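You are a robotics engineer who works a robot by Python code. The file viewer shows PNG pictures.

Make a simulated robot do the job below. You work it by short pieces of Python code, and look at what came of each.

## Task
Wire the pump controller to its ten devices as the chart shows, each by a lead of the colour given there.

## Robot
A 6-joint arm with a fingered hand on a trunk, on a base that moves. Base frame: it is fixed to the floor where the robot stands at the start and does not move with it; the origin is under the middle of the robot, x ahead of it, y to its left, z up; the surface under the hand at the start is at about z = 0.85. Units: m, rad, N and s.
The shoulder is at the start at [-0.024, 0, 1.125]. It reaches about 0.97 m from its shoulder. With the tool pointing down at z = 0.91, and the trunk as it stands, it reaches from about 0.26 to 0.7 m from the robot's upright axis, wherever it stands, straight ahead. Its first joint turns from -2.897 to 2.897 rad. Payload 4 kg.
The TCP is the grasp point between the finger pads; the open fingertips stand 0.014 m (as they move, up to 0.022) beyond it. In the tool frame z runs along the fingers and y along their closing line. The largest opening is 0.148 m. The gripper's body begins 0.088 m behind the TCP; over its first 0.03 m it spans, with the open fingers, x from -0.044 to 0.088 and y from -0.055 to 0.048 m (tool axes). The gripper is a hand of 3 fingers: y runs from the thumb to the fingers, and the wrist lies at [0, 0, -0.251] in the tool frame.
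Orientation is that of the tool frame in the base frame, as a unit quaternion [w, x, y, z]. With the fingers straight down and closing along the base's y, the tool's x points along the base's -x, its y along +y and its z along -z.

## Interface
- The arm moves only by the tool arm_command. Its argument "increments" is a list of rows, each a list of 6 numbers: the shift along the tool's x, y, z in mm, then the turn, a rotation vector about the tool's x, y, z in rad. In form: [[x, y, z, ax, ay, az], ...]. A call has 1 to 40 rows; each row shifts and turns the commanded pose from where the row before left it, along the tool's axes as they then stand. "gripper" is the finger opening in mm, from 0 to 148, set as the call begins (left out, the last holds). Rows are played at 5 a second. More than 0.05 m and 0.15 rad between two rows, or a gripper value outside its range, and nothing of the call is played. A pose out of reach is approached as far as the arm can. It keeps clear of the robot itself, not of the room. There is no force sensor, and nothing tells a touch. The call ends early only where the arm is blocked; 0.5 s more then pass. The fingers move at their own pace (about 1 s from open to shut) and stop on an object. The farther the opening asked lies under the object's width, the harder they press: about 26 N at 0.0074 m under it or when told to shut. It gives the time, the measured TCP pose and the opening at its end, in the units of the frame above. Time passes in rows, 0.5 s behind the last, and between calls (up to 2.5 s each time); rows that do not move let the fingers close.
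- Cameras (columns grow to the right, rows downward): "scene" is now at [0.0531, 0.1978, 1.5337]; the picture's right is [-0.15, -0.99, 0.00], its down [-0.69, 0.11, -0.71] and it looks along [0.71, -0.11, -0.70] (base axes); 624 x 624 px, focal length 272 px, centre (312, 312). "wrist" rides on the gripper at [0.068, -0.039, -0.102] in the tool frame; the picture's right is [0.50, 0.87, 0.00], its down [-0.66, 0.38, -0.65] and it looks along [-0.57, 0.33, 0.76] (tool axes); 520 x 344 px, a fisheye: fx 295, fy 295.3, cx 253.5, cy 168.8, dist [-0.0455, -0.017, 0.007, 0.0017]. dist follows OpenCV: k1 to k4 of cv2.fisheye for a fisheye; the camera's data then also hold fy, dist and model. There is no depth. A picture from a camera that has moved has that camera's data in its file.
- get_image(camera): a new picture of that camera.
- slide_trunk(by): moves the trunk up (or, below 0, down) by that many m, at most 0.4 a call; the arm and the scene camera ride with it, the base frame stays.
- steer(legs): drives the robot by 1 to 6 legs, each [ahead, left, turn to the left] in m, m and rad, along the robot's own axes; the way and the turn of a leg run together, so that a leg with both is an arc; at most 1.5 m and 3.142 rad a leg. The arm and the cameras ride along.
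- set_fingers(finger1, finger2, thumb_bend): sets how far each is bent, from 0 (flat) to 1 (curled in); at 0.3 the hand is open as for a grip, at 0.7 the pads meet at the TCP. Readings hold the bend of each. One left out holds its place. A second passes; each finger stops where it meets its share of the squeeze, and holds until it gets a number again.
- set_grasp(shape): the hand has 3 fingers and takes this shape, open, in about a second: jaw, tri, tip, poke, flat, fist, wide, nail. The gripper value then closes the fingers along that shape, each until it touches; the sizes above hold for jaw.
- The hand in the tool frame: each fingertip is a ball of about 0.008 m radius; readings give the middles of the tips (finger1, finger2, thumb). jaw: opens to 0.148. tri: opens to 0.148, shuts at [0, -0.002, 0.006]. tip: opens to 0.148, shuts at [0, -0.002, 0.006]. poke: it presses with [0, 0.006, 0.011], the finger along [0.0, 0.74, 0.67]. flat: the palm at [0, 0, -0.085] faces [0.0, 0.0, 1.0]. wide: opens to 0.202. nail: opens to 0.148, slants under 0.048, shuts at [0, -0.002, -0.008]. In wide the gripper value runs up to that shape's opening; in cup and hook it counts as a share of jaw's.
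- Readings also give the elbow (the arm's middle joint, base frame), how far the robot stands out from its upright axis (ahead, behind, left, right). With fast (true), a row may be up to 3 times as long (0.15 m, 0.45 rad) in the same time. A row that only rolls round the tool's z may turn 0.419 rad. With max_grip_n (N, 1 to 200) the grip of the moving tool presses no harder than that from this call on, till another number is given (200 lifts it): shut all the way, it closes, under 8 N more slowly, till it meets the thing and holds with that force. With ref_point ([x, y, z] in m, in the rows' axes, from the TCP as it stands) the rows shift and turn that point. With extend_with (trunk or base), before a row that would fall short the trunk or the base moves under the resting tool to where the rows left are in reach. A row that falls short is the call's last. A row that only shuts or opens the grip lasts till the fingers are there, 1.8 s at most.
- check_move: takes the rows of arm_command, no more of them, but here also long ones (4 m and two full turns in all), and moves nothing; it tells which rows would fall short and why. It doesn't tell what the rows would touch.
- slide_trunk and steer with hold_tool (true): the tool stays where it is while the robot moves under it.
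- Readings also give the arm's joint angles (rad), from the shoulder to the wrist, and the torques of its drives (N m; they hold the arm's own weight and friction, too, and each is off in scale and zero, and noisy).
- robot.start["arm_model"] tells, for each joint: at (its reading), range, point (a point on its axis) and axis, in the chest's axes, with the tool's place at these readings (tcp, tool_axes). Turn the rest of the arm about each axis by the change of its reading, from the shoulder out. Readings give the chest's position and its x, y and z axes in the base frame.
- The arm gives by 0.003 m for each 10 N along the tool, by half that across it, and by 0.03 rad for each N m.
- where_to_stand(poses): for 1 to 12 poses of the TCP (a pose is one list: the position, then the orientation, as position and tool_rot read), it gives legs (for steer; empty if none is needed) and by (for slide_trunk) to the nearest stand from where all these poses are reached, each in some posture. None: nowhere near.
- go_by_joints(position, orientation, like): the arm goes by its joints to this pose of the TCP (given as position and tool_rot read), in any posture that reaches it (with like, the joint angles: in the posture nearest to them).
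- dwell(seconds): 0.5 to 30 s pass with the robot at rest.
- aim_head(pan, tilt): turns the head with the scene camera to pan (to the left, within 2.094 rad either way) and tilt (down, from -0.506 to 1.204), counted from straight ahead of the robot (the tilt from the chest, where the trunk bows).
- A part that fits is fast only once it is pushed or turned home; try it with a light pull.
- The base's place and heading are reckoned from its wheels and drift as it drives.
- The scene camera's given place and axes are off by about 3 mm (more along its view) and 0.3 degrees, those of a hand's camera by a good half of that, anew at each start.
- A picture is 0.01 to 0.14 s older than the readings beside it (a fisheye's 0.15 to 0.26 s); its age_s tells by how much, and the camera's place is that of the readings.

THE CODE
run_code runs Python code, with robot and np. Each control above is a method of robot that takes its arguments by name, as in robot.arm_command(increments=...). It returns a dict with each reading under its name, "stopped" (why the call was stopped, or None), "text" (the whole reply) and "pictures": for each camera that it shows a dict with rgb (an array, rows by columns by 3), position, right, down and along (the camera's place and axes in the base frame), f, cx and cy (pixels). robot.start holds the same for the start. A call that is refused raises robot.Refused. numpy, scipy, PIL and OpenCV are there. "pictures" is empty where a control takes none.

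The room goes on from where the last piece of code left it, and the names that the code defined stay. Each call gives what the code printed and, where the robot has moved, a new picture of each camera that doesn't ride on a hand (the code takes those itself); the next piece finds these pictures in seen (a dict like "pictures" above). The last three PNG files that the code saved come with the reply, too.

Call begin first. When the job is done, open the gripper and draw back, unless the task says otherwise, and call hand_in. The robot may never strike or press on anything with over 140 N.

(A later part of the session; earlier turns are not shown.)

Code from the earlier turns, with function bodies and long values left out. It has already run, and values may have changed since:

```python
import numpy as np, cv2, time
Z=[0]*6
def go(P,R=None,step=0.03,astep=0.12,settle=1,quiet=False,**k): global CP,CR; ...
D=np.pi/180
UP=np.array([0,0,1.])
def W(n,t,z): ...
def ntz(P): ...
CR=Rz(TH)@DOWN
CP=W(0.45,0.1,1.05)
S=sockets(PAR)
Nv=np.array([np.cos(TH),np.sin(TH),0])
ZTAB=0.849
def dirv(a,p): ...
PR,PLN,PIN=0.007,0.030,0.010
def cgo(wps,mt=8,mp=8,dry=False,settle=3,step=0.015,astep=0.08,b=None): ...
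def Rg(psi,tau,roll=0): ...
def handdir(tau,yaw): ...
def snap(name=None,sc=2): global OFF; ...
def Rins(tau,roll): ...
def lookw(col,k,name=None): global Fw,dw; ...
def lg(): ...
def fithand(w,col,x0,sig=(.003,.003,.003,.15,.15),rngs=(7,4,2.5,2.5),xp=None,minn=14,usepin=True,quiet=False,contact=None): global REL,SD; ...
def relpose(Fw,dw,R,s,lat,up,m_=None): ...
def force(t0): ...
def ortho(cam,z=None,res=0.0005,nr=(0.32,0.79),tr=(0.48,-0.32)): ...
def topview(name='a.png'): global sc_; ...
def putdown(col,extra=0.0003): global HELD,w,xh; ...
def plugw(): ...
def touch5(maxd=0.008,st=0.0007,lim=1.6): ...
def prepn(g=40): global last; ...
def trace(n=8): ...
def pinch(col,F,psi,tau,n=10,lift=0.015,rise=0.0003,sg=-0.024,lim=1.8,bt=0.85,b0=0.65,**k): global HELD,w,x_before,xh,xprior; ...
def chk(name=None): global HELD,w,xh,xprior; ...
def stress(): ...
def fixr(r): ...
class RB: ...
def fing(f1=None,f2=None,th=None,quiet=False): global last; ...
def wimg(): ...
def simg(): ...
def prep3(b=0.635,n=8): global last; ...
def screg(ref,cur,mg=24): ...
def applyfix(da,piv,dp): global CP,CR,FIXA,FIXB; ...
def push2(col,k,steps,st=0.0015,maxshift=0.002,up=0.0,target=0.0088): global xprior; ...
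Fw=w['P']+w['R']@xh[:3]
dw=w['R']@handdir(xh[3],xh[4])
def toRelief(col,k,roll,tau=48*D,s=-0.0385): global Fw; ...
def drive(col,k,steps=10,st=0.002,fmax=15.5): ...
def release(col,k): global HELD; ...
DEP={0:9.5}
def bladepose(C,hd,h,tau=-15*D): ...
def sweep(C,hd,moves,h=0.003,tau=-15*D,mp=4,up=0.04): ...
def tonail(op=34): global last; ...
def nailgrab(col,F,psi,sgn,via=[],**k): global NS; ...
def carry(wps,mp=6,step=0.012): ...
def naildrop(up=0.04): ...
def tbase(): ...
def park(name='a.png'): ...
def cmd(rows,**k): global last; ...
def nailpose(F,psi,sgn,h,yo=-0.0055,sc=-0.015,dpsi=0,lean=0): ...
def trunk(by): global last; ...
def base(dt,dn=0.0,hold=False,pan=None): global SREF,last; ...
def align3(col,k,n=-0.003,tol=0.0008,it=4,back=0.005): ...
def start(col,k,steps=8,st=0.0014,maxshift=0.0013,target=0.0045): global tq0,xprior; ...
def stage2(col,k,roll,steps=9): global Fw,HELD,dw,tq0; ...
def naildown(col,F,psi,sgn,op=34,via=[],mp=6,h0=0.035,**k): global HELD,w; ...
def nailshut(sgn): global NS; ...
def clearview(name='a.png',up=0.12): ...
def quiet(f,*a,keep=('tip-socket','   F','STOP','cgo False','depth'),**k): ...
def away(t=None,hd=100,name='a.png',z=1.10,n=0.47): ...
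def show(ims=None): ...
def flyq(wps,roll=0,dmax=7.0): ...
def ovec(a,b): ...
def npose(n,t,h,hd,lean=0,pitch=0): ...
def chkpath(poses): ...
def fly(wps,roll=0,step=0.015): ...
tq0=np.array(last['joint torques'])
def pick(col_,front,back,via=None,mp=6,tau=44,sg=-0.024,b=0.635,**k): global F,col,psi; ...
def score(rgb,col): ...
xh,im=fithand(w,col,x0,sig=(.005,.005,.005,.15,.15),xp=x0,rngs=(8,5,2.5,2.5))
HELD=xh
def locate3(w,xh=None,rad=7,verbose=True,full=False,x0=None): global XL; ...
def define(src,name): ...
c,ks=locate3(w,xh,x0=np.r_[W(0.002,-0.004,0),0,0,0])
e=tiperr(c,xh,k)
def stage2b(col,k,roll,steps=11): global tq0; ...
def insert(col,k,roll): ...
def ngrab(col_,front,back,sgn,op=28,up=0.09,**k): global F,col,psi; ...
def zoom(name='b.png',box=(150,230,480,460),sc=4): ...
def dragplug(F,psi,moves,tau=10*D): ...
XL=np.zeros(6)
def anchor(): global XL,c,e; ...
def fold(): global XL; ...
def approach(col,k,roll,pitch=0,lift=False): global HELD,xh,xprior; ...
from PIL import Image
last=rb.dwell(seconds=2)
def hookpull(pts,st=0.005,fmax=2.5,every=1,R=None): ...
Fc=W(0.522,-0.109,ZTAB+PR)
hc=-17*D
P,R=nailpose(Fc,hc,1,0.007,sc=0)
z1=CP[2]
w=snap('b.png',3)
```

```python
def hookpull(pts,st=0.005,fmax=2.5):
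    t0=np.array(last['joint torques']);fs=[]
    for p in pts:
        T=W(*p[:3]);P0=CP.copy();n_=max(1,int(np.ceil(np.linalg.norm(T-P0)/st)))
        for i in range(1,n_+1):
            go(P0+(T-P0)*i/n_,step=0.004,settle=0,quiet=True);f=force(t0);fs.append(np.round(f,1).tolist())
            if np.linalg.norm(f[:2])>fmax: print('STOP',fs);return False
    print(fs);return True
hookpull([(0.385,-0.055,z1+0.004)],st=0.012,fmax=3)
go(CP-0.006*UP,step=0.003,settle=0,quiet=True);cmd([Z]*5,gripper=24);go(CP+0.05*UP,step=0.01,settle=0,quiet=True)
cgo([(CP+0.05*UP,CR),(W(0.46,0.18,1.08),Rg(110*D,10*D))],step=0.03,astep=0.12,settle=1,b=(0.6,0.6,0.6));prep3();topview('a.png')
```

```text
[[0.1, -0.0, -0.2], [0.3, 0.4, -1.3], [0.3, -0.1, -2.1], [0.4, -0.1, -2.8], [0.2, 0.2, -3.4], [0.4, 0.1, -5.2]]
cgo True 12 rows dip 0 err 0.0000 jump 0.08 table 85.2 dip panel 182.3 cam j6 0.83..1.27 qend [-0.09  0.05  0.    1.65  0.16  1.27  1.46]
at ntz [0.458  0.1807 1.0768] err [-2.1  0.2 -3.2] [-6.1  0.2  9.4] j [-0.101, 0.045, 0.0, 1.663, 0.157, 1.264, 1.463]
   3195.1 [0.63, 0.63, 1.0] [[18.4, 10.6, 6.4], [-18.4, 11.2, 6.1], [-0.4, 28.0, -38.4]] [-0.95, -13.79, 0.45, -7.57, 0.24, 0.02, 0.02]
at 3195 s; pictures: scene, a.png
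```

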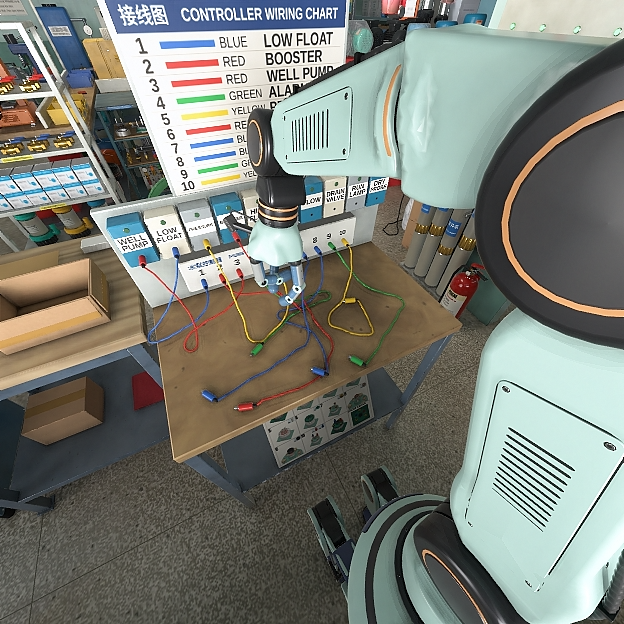

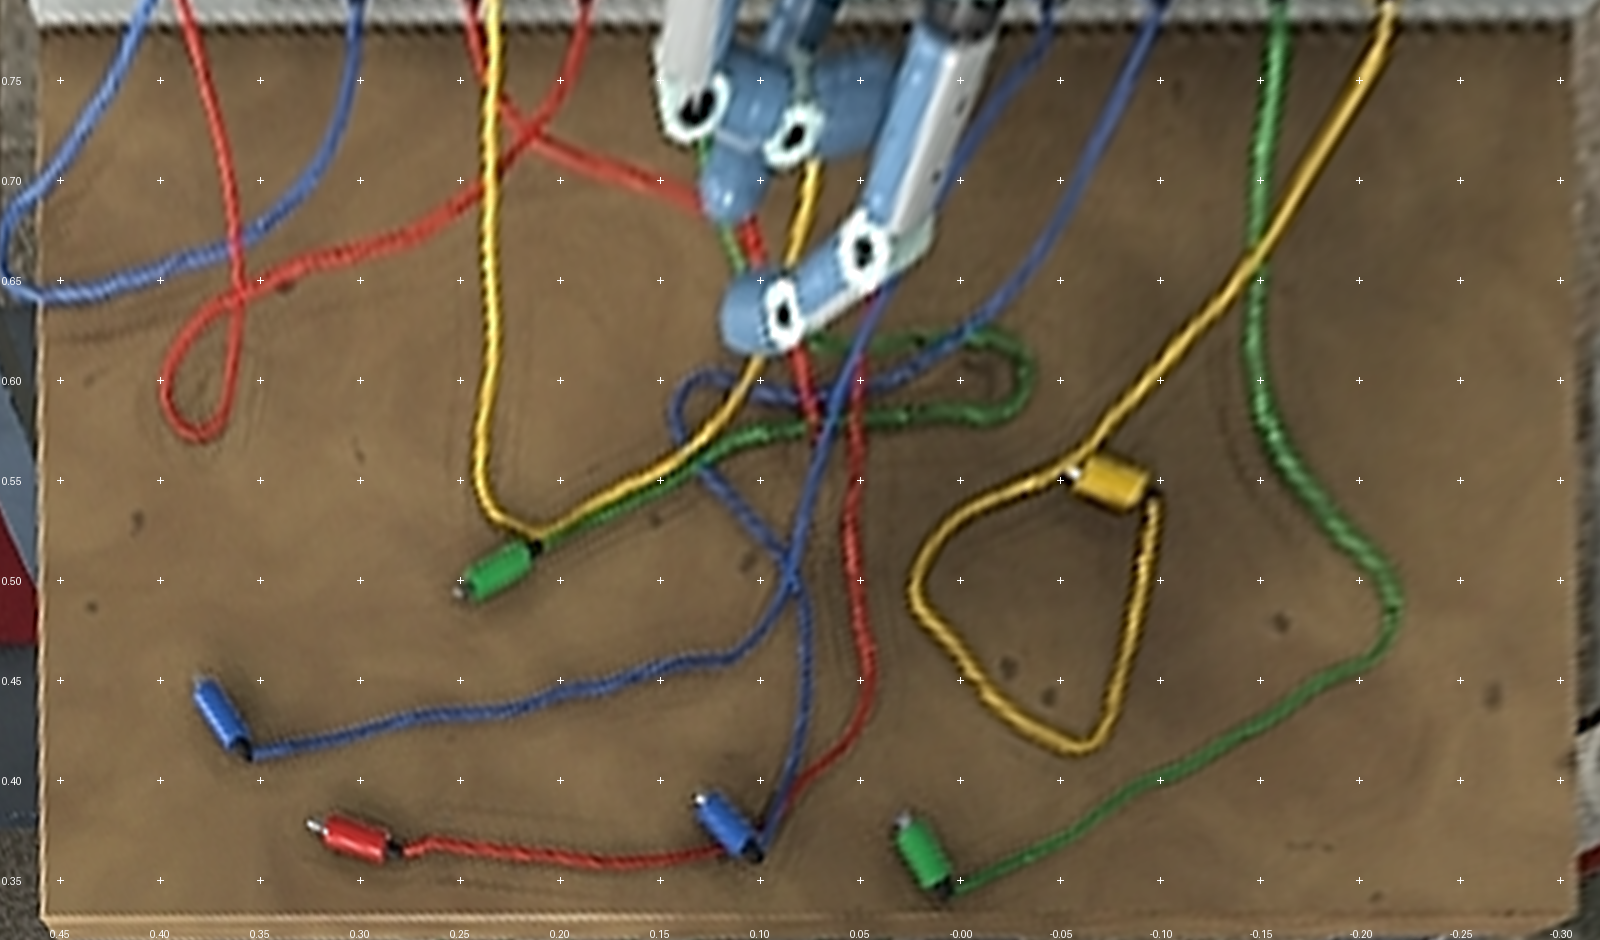

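```python
COLK=dict(zip(range(20),'BRRGYRBBGY'+'RBYRBGYRGB'))
def peek(k,roll=7*D,up=0.022,s=-0.04,via=True,tau=48*D):
    global Fw,dw,HELD,w
    HELD=None;Fw=S[k]-0.0003*Nv;dw=Nv.copy();R=Rins(tau,roll);P=relpose(Fw,dw,R,s,0,up)
    quiet(cgo,([(P+0.04*UP-0.05*Nv,R)] if via else [])+[(P,R)],mt=3,mp=4,settle=2,step=0.02,astep=0.1,keep=('cgo False',))
    w=snap();quiet(anchor,keep=('anchor',));Fw=Fw-XL[:3];im=quiet(lookw,COLK[k],k);im=quiet(lookw,COLK[k],k);print(k,'depth %.1f'%((e[0]+1.2*e[2])*1000));return im
YB=1.0;fing(0.61,0.61,None,quiet=True)
cgo([(W(0.52,-0.08,1.05),Rg(50*D,40*D))],step=0.03,astep=0.12,settle=0)
show([peek(9)])
```

```text
cgo True 10 rows dip 0 err 0.0000 jump 0.09 table 179.4 tip panel 169.6 cam j6 1.03..1.21 qend [0.68 0.2  0.   1.75 0.93 1.09 1.33]
at ntz [ 0.5192 -0.0799  1.0476] err [-0.8 -0.  -2.4] [ 0.7 -2.   7.8] j [0.677, 0.195, 0.0, 1.756, 0.935, 1.086, 1.321]
cgo 
anchor 
anchor 4 [-0.6  2.   2.8]
lookw 
[ 7.7 -0.7  0.8] axis yaw -4.7 pitch 3.1 | [-39.4, -22.2, 19.9 tau 44.5 yaw 4.2
lookw 
[ 7.8 -0.7  0.7] axis yaw -4.8 pitch 3.2 | [-39.3, -22.3, 20.1 tau 44.4 yaw 4.3
9 depth 8.6
at 3202 s; pictures: scene, a.png, b.png
```

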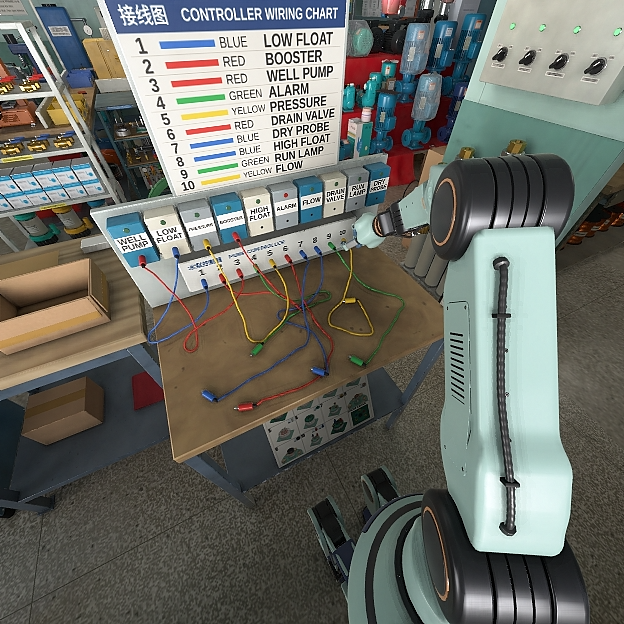

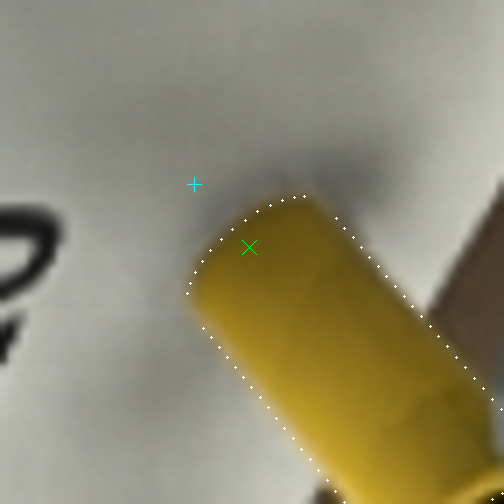

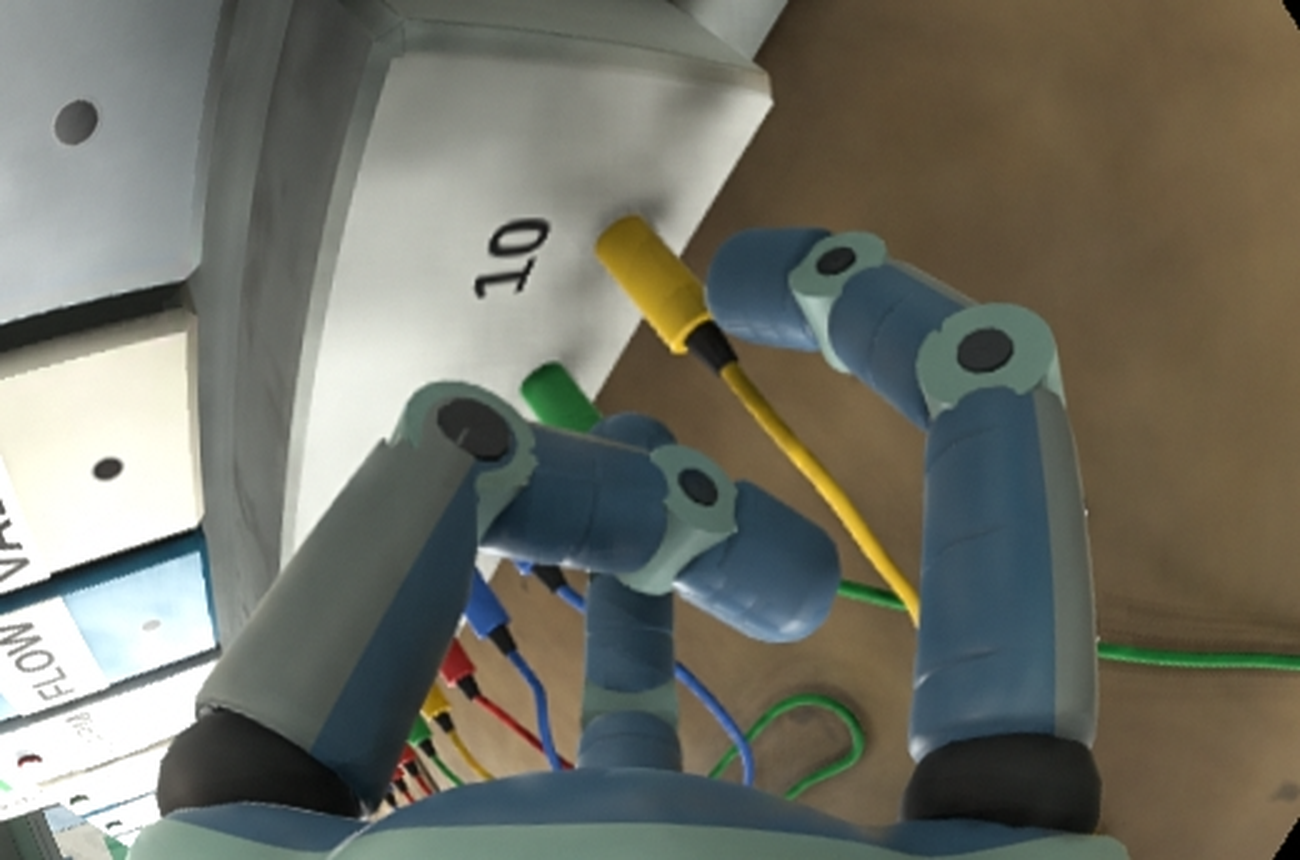

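```python
col='Y';k=9;ROLL=7*D
quiet(stage2b,col,k,ROLL,steps=6)
im=quiet(release,col,k);DEP[k]=round((e[0]+1.2*e[2])*1000,1);show([im]);print(DEP[k])
```

```text
stage2b 
[ 7.8 -0.4  0.3] axis yaw -3.4 pitch 1.5 | [-41.2, -17.2, -5.7 tau 46.3 yaw 3.3
[ 7.2 -0.7  0.8] axis yaw -2.9 pitch 1.1 | [-40.7, -19.9, -4.6 tau 46.6 yaw 2.8
[ 7.7 -0.5  0.1] axis yaw -4.2 pitch -2.6 | [-36.3, -9.1, -0.5 tau 50.2 yaw 4.5
[ 8.1 -0.2 -0.1] axis yaw -3.7 pitch -2.3 | [-36.8, -9.6, -0.0 tau 50.0 yaw 3.9   F [ 4.7 -0.2  0.7]
[ 7.7 -0.7  0.4] axis yaw -5.3 pitch -1.8 | [-35.3, -10.6, -1.2 tau 49.3 yaw 5.6   F [7.4 0.7 0.7]
[ 8.  -0.8  0.3] axis yaw -6.9 pitch -1.2 | [-35.9, -9.2, -1.7 tau 48.5 yaw 7.1   F [10.5 -0.9  1.2]
[ 8.8 -0.4  0. ] axis yaw -6.9 pitch 0.1 | [-34.8, -9.4, -0.5 tau 47.1 yaw 7.1   F [12.9  0.6  1. ]
[ 8.5 -0.7  0.4] axis yaw -7.0 pitch 1.0 | [-34.7, -9.2, -1.1 tau 46.1 yaw 6.9   F [15.2  0.2  1.2]
[ 8.1 -0.8  0.7] axis yaw -5.8 pitch 0.9 | [-34.3, -8.9, -2.1 tau 46.3 yaw 5.8   F [18.   0.2  0.8]
release 
[ 7.8 -0.7  0.6] axis yaw -3.5 pitch -1.6 | [-36.7, -23.0, -7.2 tau 49.4 yaw 3.7
8.5
at 3219 s; pictures: scene, a.png, b.png
```

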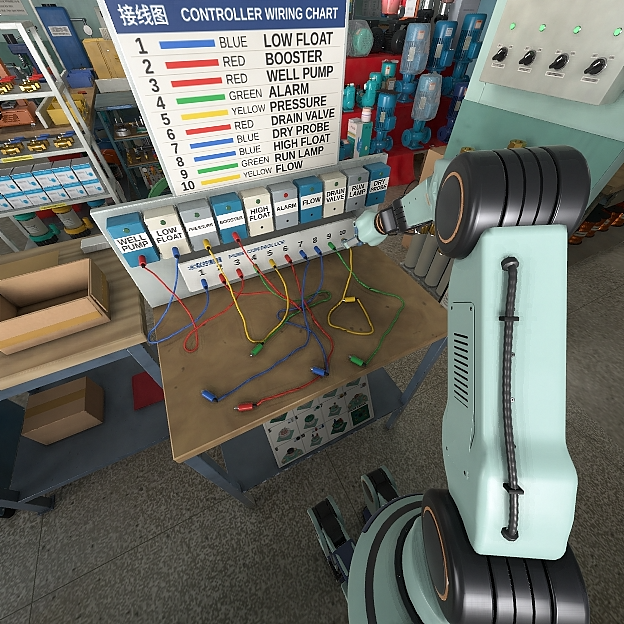

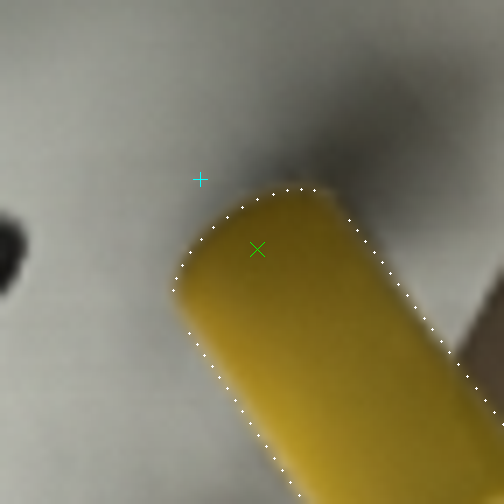

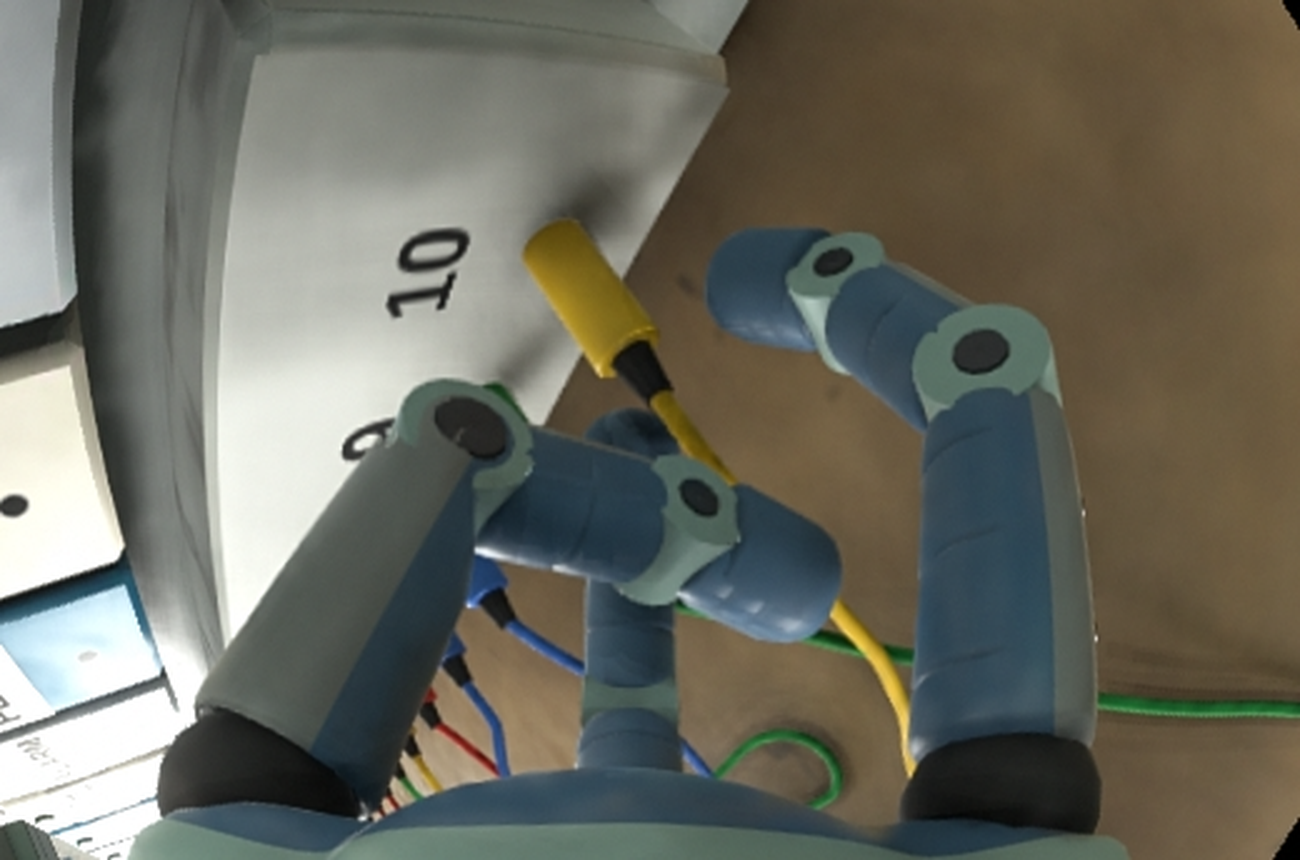

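```python
def reseat(col,k,roll,fmax=15.5):
    global tq0,Fw,dw
    dw=Nv.copy();toRelief(col,k,roll)
    tq0=np.array(last['joint torques']);cmd([Z],max_grip_n=16);fing(0.70,0.70,None);cmd([Z]*2);lookw(col,k)
    for i in range(12):
        d=ntz(c['R']@handdir(xh[3],xh[4]));corr=np.clip(0.04*d[1:]*0.6,-0.0015,0.0015);ok=abs(d[1])<2*D or i>3
        go(CP+W(0.002 if ok else 0.0005,corr[0],corr[1]*0.4),step=0.001,settle=1,quiet=True);lookw(col,k);f=force(tq0);print('   F',f)
        if f[0]>fmax or REL[:2,0].mean()>-0.027 or abs(REL[:2,2].mean())>0.008 or abs(f[1])>6: break
peek(9,via=False)
quiet(reseat,col,k,ROLL)
im=quiet(release,col,k);DEP[k]=round((e[0]+1.2*e[2])*1000,1);show([im]);print(DEP[k])
```

```text
cgo 
anchor 
anchor 4 [0.2 2.2 2.2]
lookw 
[ 8.5 -0.5  0.3] axis yaw -5.1 pitch 0.1 | [-40.8, -23.1, 17.9 tau 47.4 yaw 5.0
lookw 
[ 8.5 -0.6  0.3] axis yaw -5.1 pitch 0.2 | [-40.8, -23.1, 17.9 tau 47.3 yaw 5.1
9 depth 8.9
reseat 
[ 8.5 -0.2  0.1] axis yaw -3.9 pitch -1.1 | [-39.7, -22.9, -5.7 tau 48.9 yaw 4.2
[ 8.6 -0.   0.1] axis yaw -4.0 pitch -0.8 | [-41.0, -22.5, -3.4 tau 48.5 yaw 4.2
[ 9.1  0.4 -0.5] axis yaw -3.1 pitch -3.2 | [-35.7, -9.6, 0.0 tau 50.9 yaw 3.6
[ 9.1  0.6 -0.6] axis yaw -2.5 pitch -3.1 | [-35.6, -9.6, -0.2 tau 51.1 yaw 3.1   F [ 2.8 -0.2  0.8]
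[ 8.9  0.3 -0.3] axis yaw -1.6 pitch -2.5 | [-35.5, -9.5, -0.3 tau 50.6 yaw 2.3   F [ 1.7 -0.2  2.1]
[ 8.9  0.5 -0.3] axis yaw 0.3 pitch -2.3 | [-36.7, -10.4, -1.1 tau 50.6 yaw 0.3   F [ 4.7 -0.1  0.1]
[ 9.6  1.  -1. ] axis yaw -0.7 pitch -2.7 | [-36.4, -9.4, 0.4 tau 50.7 yaw 1.4   F [ 8.5 -0.8  0.8]
[ 9.7  0.7 -0.5] axis yaw -2.7 pitch 0.2 | [-36.5, -10.1, 0.6 tau 47.5 yaw 2.9   F [11.3 -0.1  1.2]
[ 9.4  0.2 -0. ] axis yaw -2.1 pitch 0.9 | [-36.0, -10.4, 1.0 tau 46.8 yaw 2.3   F [14.5 -0.   0.3]
[ 9.5  0.5 -0.2] axis yaw -1.4 pitch 1.2 | [-36.0, -10.6, 1.2 tau 46.4 yaw 1.4   F [15.1 -0.3  0.6]
[ 9.9  0.7 -0.5] axis yaw -1.1 pitch 1.4 | [-34.6, -10.2, 0.5 tau 46.1 yaw 1.1   F [17.5 -1.5 -0.2]
release 
[ 9.5  0.6 -0.3] axis yaw -0.3 pitch 0.4 | [-37.0, -25.1, -5.0 tau 47.6 yaw 0.2
9.1
at 3237 s; pictures: scene, a.png, b.png
```

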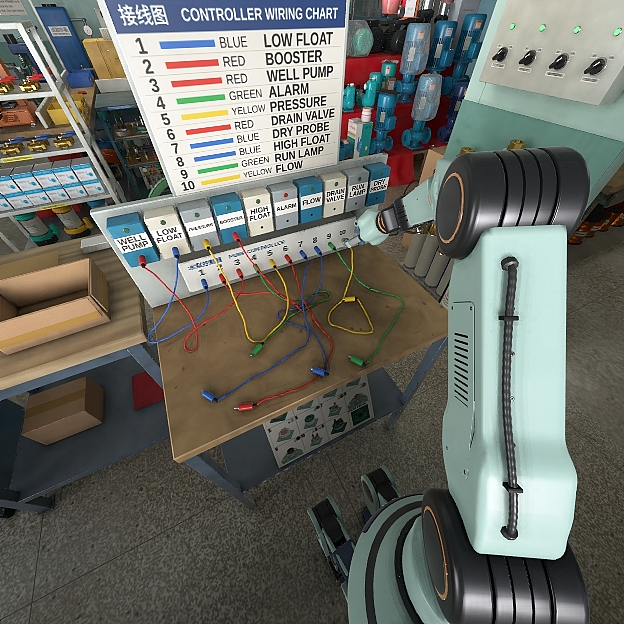

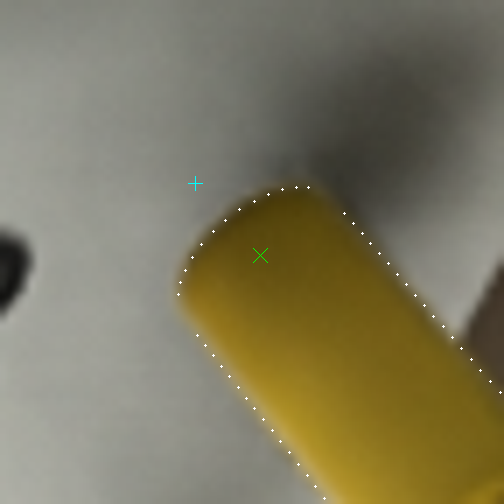

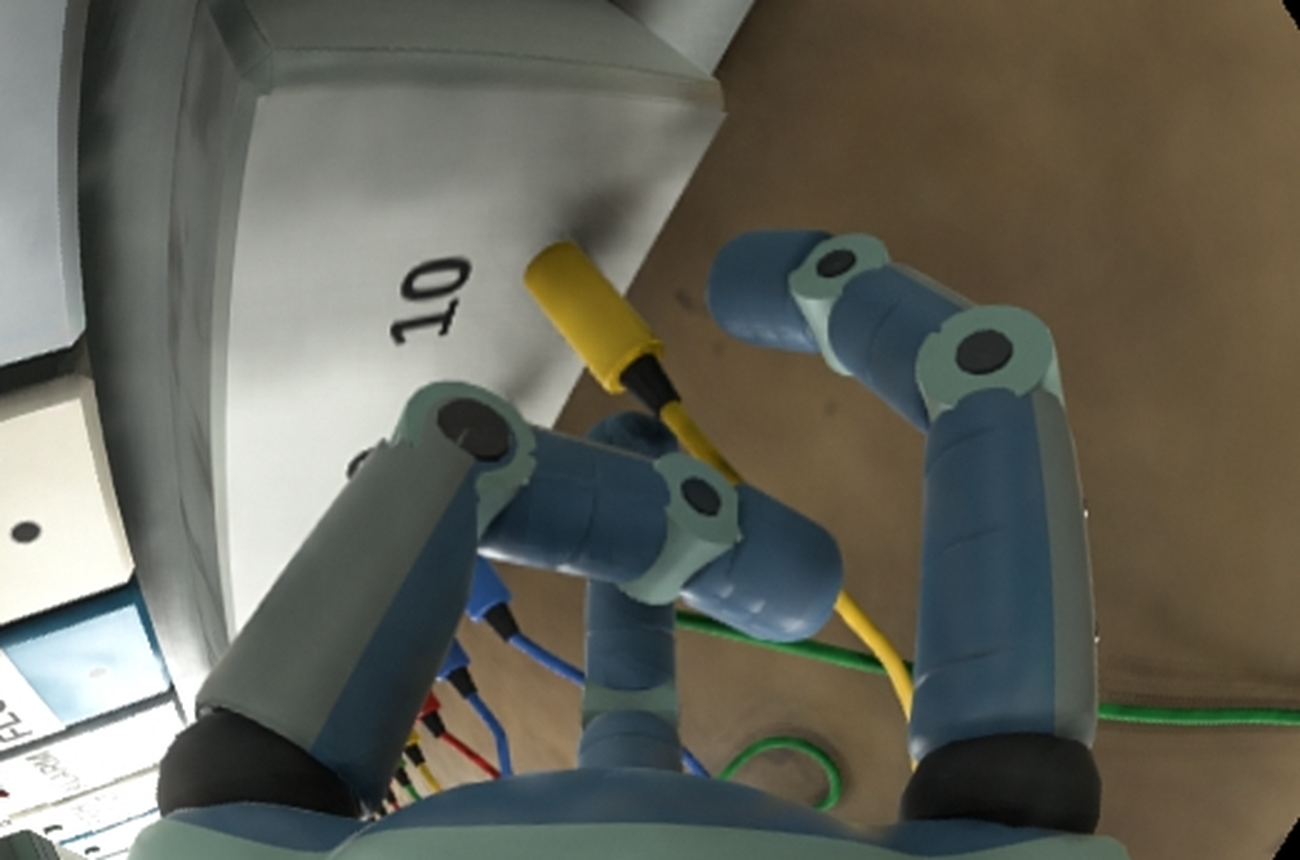

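```python
away(0.12,hd=100,name='c.png')
YB=0.62
pick('Y',(1082,477),(1142,490),via=[(W(0.50,-0.06,1.0),Rg(90*D,40*D))],tau=45,sg=-0.0235)
```

```text
cgo True 18 rows dip 0 err 0.0000 jump 0.12 table 120.7 tip panel 42.9 tip-plug9 j6 0.57..1.35 qend [0.16 0.06 0.   1.62 0.38 1.35 1.34]
at ntz [0.4688 0.1209 1.0953] err [-1.4  0.6 -4.7] [-4.6  0.1 -0.5] j [0.15, 0.054, 0.0, 1.632, 0.379, 1.337, 1.342]
[ 0.5514 -0.0613  0.856 ] 89.2618565228446
hover 
cgo True 18 rows dip 0 err 0.0000 jump 0.06 table 31.1 tip panel 75.9 cam-plug9 j6 1.34..1.49 qend [0.64 0.81 0.   1.15 0.81 1.49 0.87]
coarse 0.88 moved 12.1 mm
fit ntz [ 0.5622 -0.0564  0.8556] psi 82.6 pitch 0.8 {0: (43, 0.03), 1: (10, 0.2)}
pinch 
tips rel plug (along,left,up) f1,f2,th [[-22.0, -17.5, 10.0], [-21.8, 18.4, 10.3], [-66.6, 0.1, 29.7]]
tips rel plug (along,left,up) f1,f2,th [[-23.6, -18.3, 10.1], [-22.9, 17.6, 10.4], [-67.9, -0.2, 29.8]]
tips rel plug (along,left,up) f1,f2,th [[-25.3, -17.6, 5.4], [-24.6, 18.3, 5.6], [-69.6, 0.5, 25.1]]
touch after 5.0 mm [ 1.89  1.44 -0.33] z 0.8691
tips rel plug (along,left,up) f1,f2,th [[-24.4, -16.2, 2.6], [-21.4, 16.2, 1.8], [-68.8, 2.3, 20.6]]
depth 6.1 h0 3.0
[[12.3, 6.5, 2.7], [-14.0, 4.5, 4.0], [0.1, 28.3, -40.9]] [[-22.6, -14.8, 6.1], [-22.8, 11.6, 6.2], [-67.0, -6.9, 28.3]] tau 36.3 yaw 5.7
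at 3262 s; pictures: scene, c.png, b.png, a.png
```

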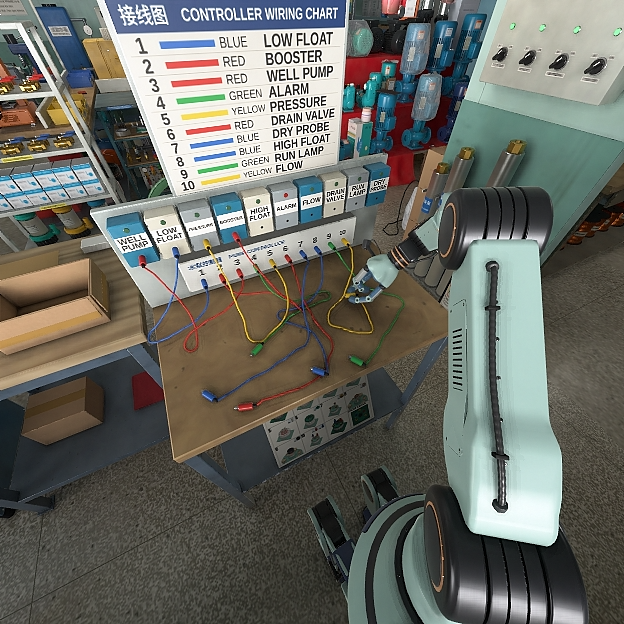

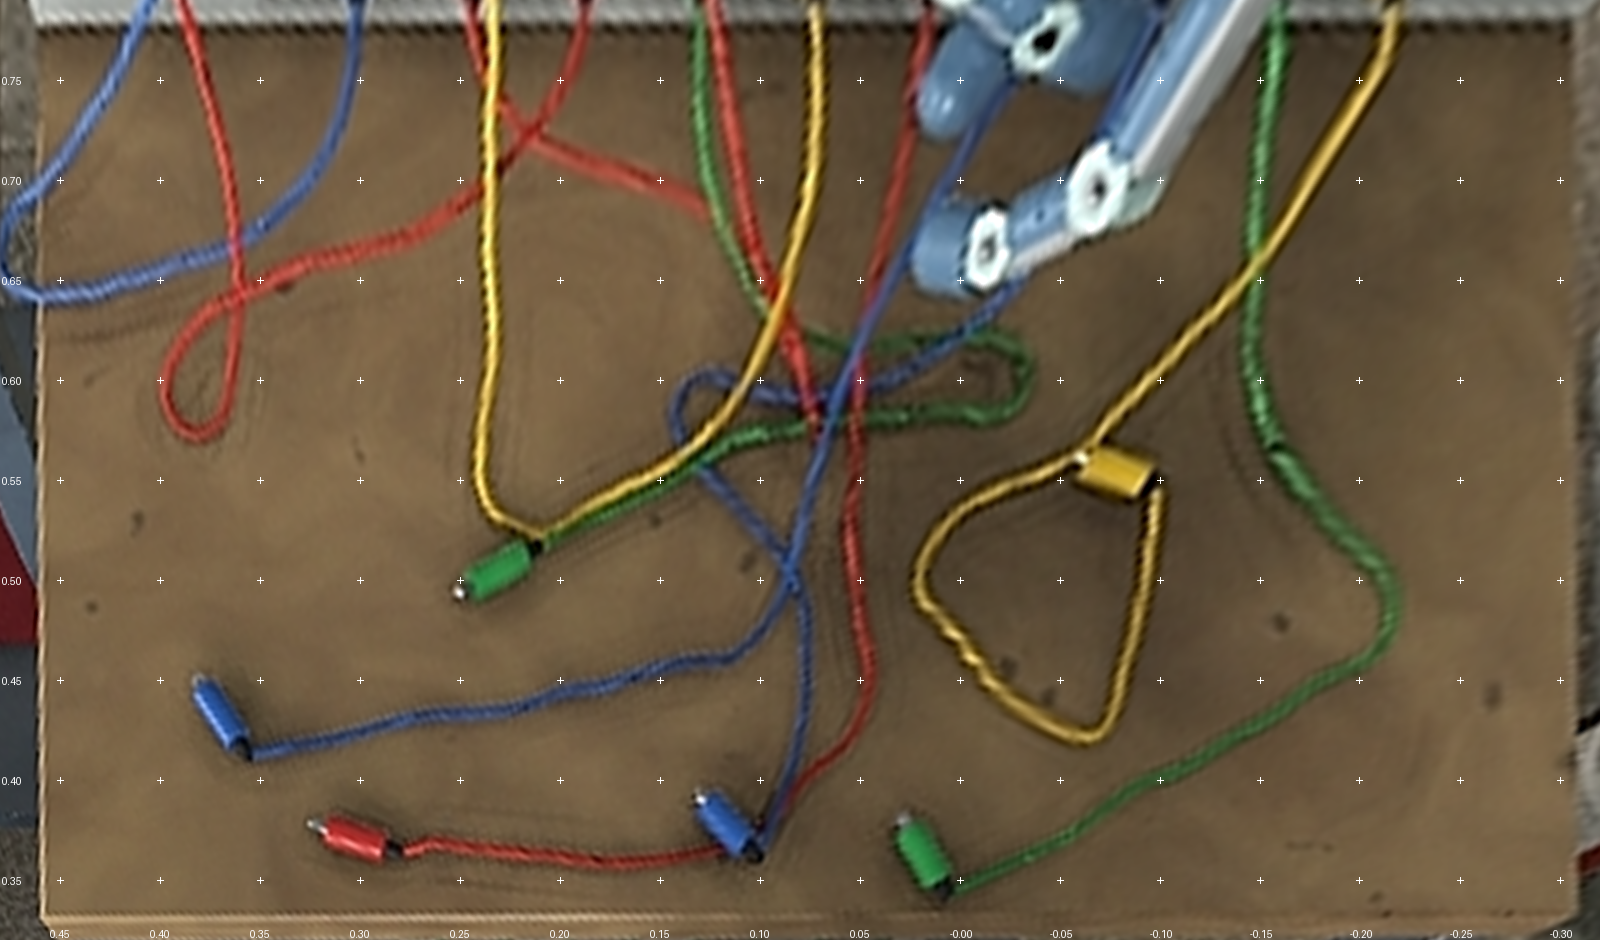

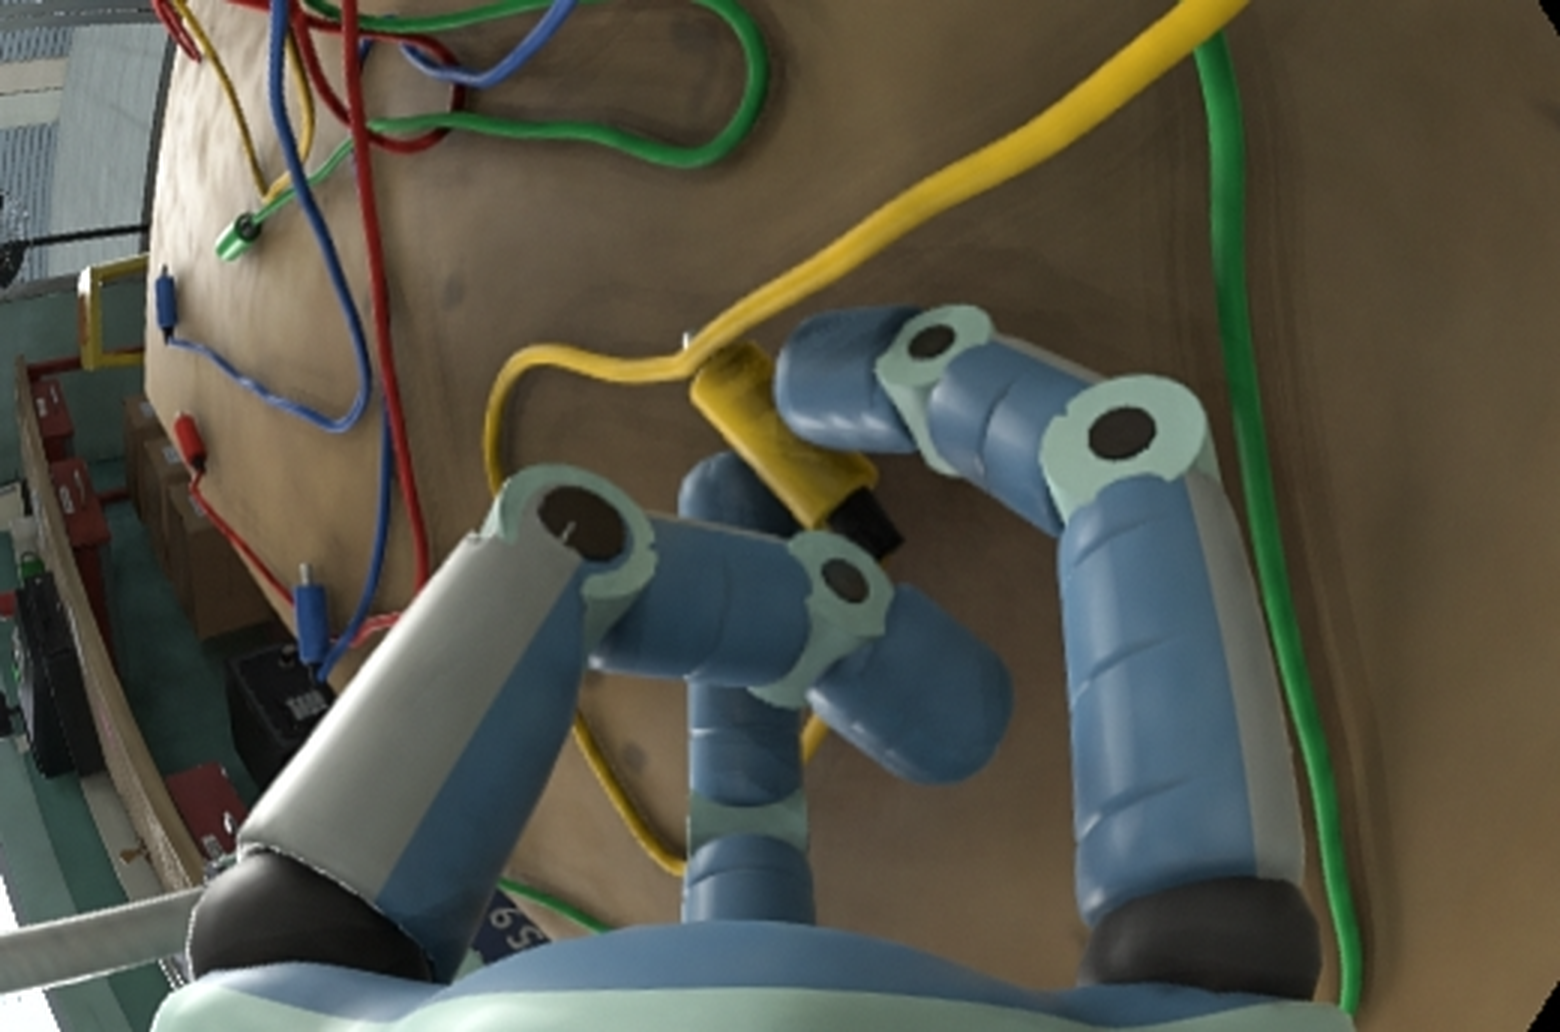

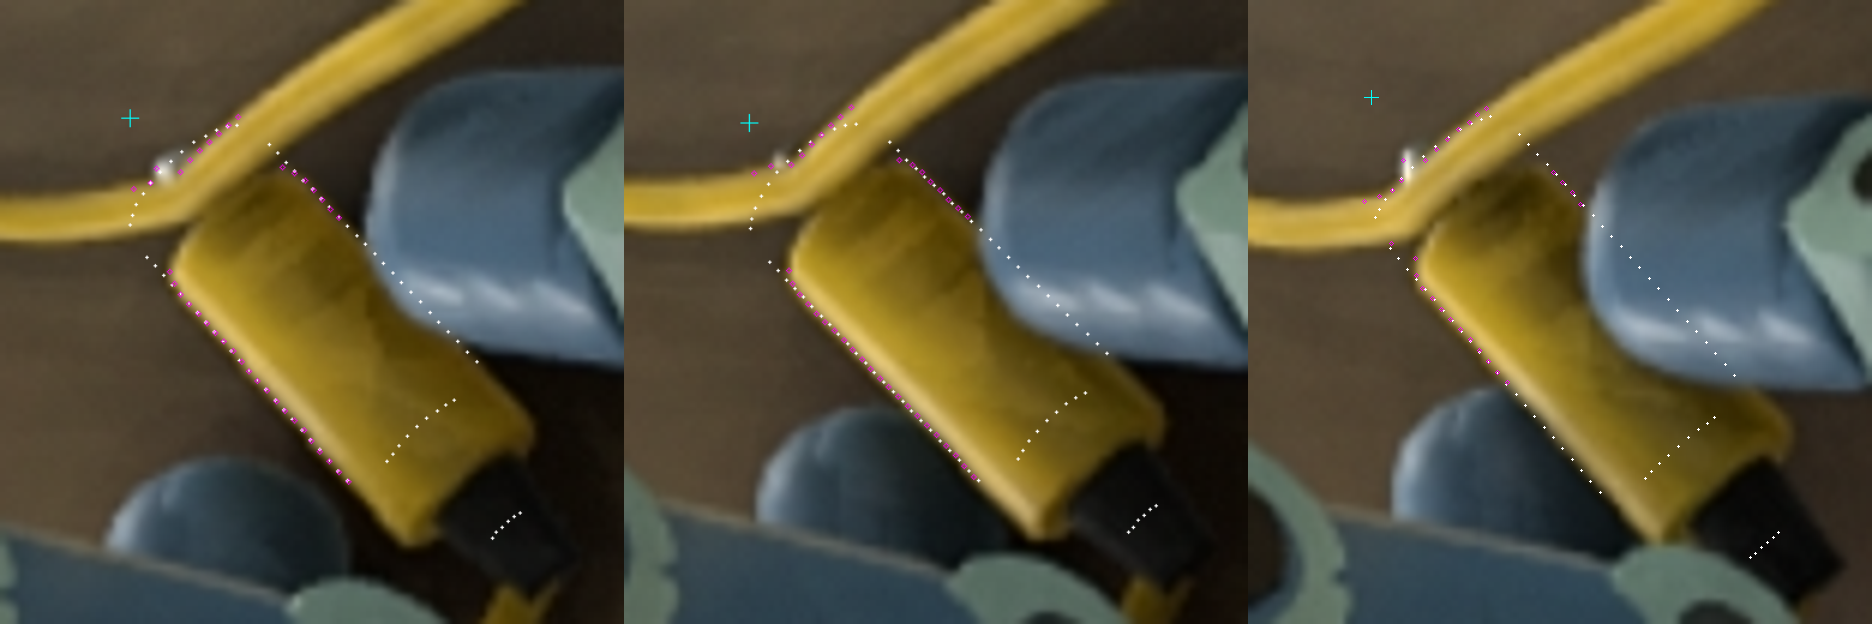

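```python
go(CP-0.028*dirv(85*D,0)+W(-0.012,0,0),step=0.006,settle=2,quiet=True)
xh=xh.copy();xh[:3]-=0.008*handdir(xh[3],xh[4]);xprior=xh.copy();im=chk('b.png');Image.fromarray(im).save('a.png')
```

```text
px [[240.6, 123.4], [274.0, 159.4]] tau 41.1 yaw 0.9 s -17.2 depth 3.3 corr 3.9 [[12.3, 6.5, 2.7], [-14.0, 4.5, 4.0]]
at 3264 s; pictures: scene, b.png, a.png
```

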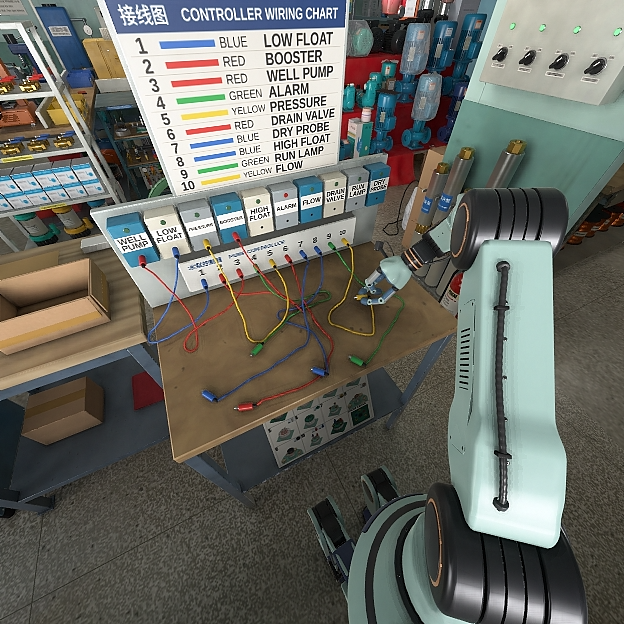

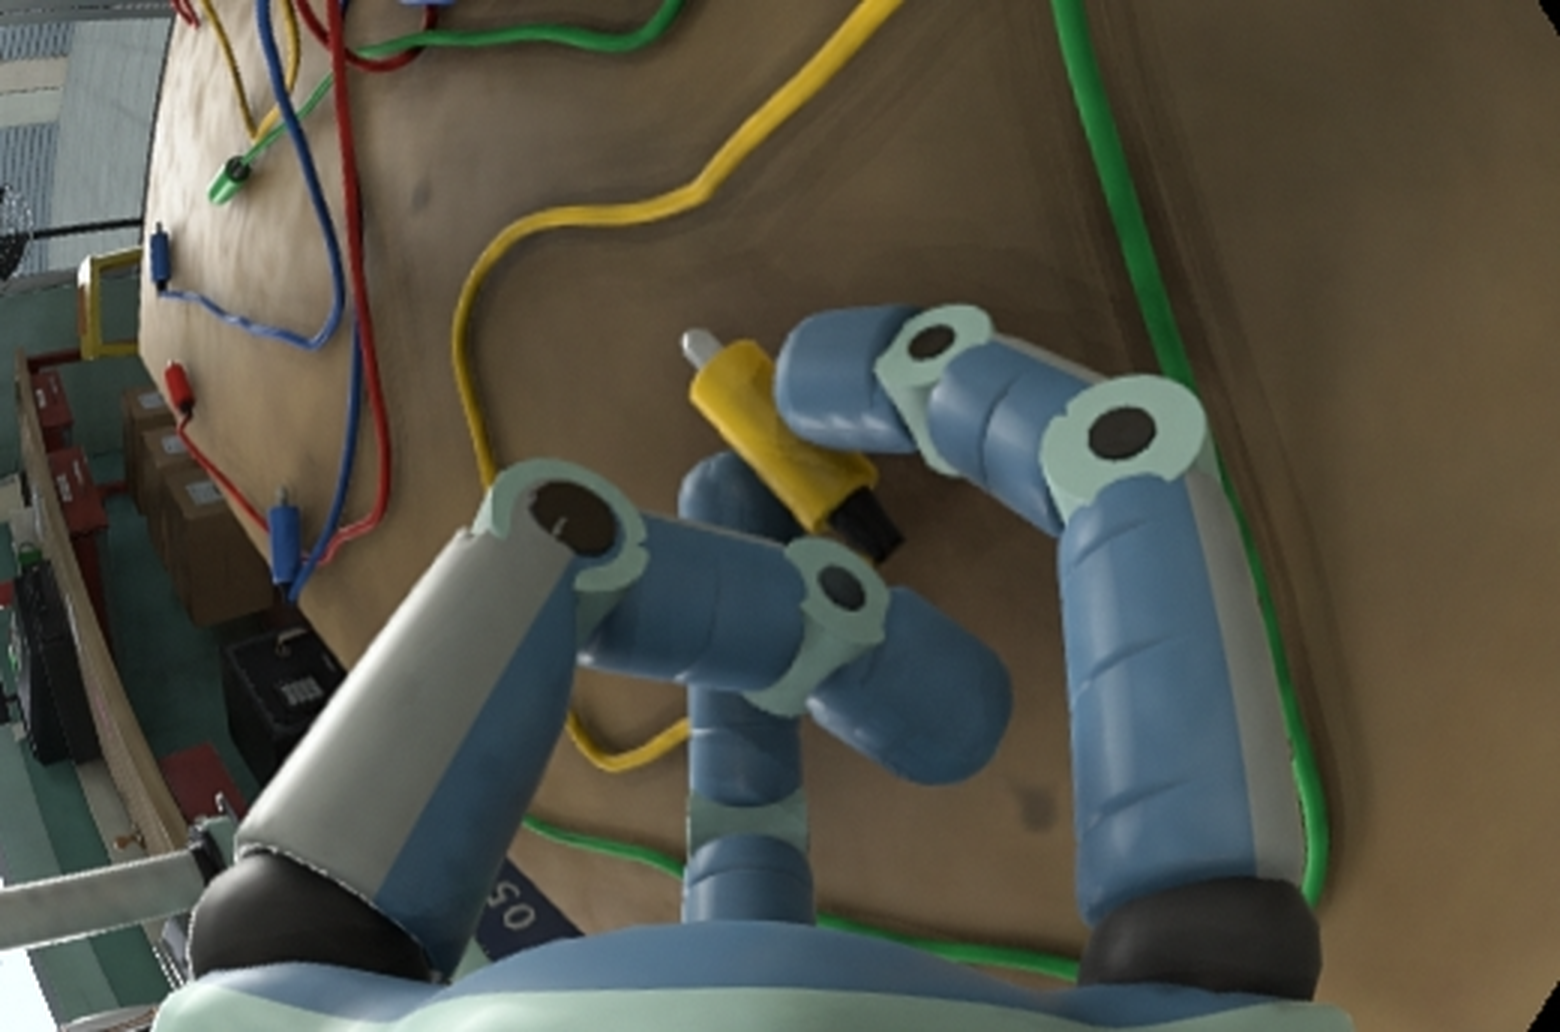

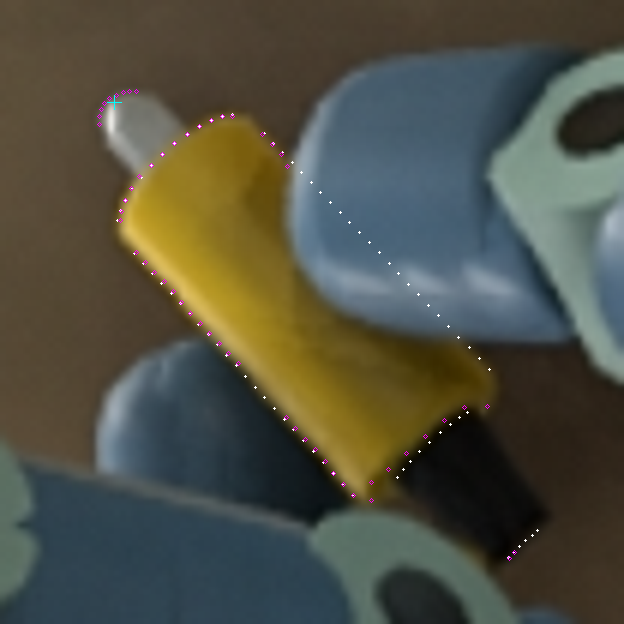

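```python
flyq([(0.53,-0.085,0.872,50)],roll=0)
F,psi=putdown(col)
pick('Y',(F,psi),None,tau=47,sg=-0.025)
```

```text
fly 
   px [[240.9, 123.0], [273.6, 158.7]] tau 41.9 yaw 0.8 s -18.1 depth 4.3 corr 2.9 [[12.3, 6.5, 2.7], [-12.4, 5.1, 4.0]]
bend [0.64, 0.64, 1.0] [[17.6, 8.5, 3.5], [-18.4, 9.4, 5.2], [1.2, 27.2, -42.1]] 
coarse 0.76 moved 3.2 mm
fit ntz [ 0.5244 -0.0927  0.8557] psi 51.5 pitch 1.4 {0: (25, 0.02), 1: (13, -0.04), 3: (8, -0.12), 4: (4, -0.11)}
[ 0.5244 -0.0927  0.8557] 51.50756947990622
hover 
cgo True 2 rows dip 0 err 0.0000 jump 0.08 table 23.7 tip panel 168.7 cam-plug9 j6 0.98..1.06 qend [0.79 0.52 0.   1.8  1.2  1.06 0.83]
coarse 1.00 moved 2.1 mm
fit ntz [ 0.5241 -0.0926  0.8559] psi 52.4 pitch 0.3 {0: (48, 0.03), 1: (13, -0.01), 3: (9, 0.07), 4: (3, 0.12)}
pinch 
tips rel plug (along,left,up) f1,f2,th [[-25.0, -17.4, 10.0], [-25.5, 18.2, 8.9], [-71.5, 0.3, 26.7]]
tips rel plug (along,left,up) f1,f2,th [[-24.8, -17.3, 10.2], [-25.6, 18.3, 9.0], [-70.4, 0.9, 25.9]]
tips rel plug (along,left,up) f1,f2,th [[-24.5, -18.1, 6.4], [-25.1, 17.5, 5.3], [-69.9, -0.6, 22.5]]
touch after 6.0 mm [ 1.85  1.27 -0.45] z 0.8688
tips rel plug (along,left,up) f1,f2,th [[-24.4, -13.5, 3.0], [-23.5, 14.7, 2.9], [-70.7, 3.1, 17.4]]
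depth 4.1 h0 2.4
[[11.6, 6.9, 4.5], [-12.8, 6.0, 4.1], [0.3, 28.0, -39.6]] [[-24.6, -12.5, 3.7], [-23.5, 11.9, 4.6], [-70.1, 0.1, 20.7]] tau 44.0 yaw -1.7
at 3293 s; pictures: scene, b.png, a.png
```

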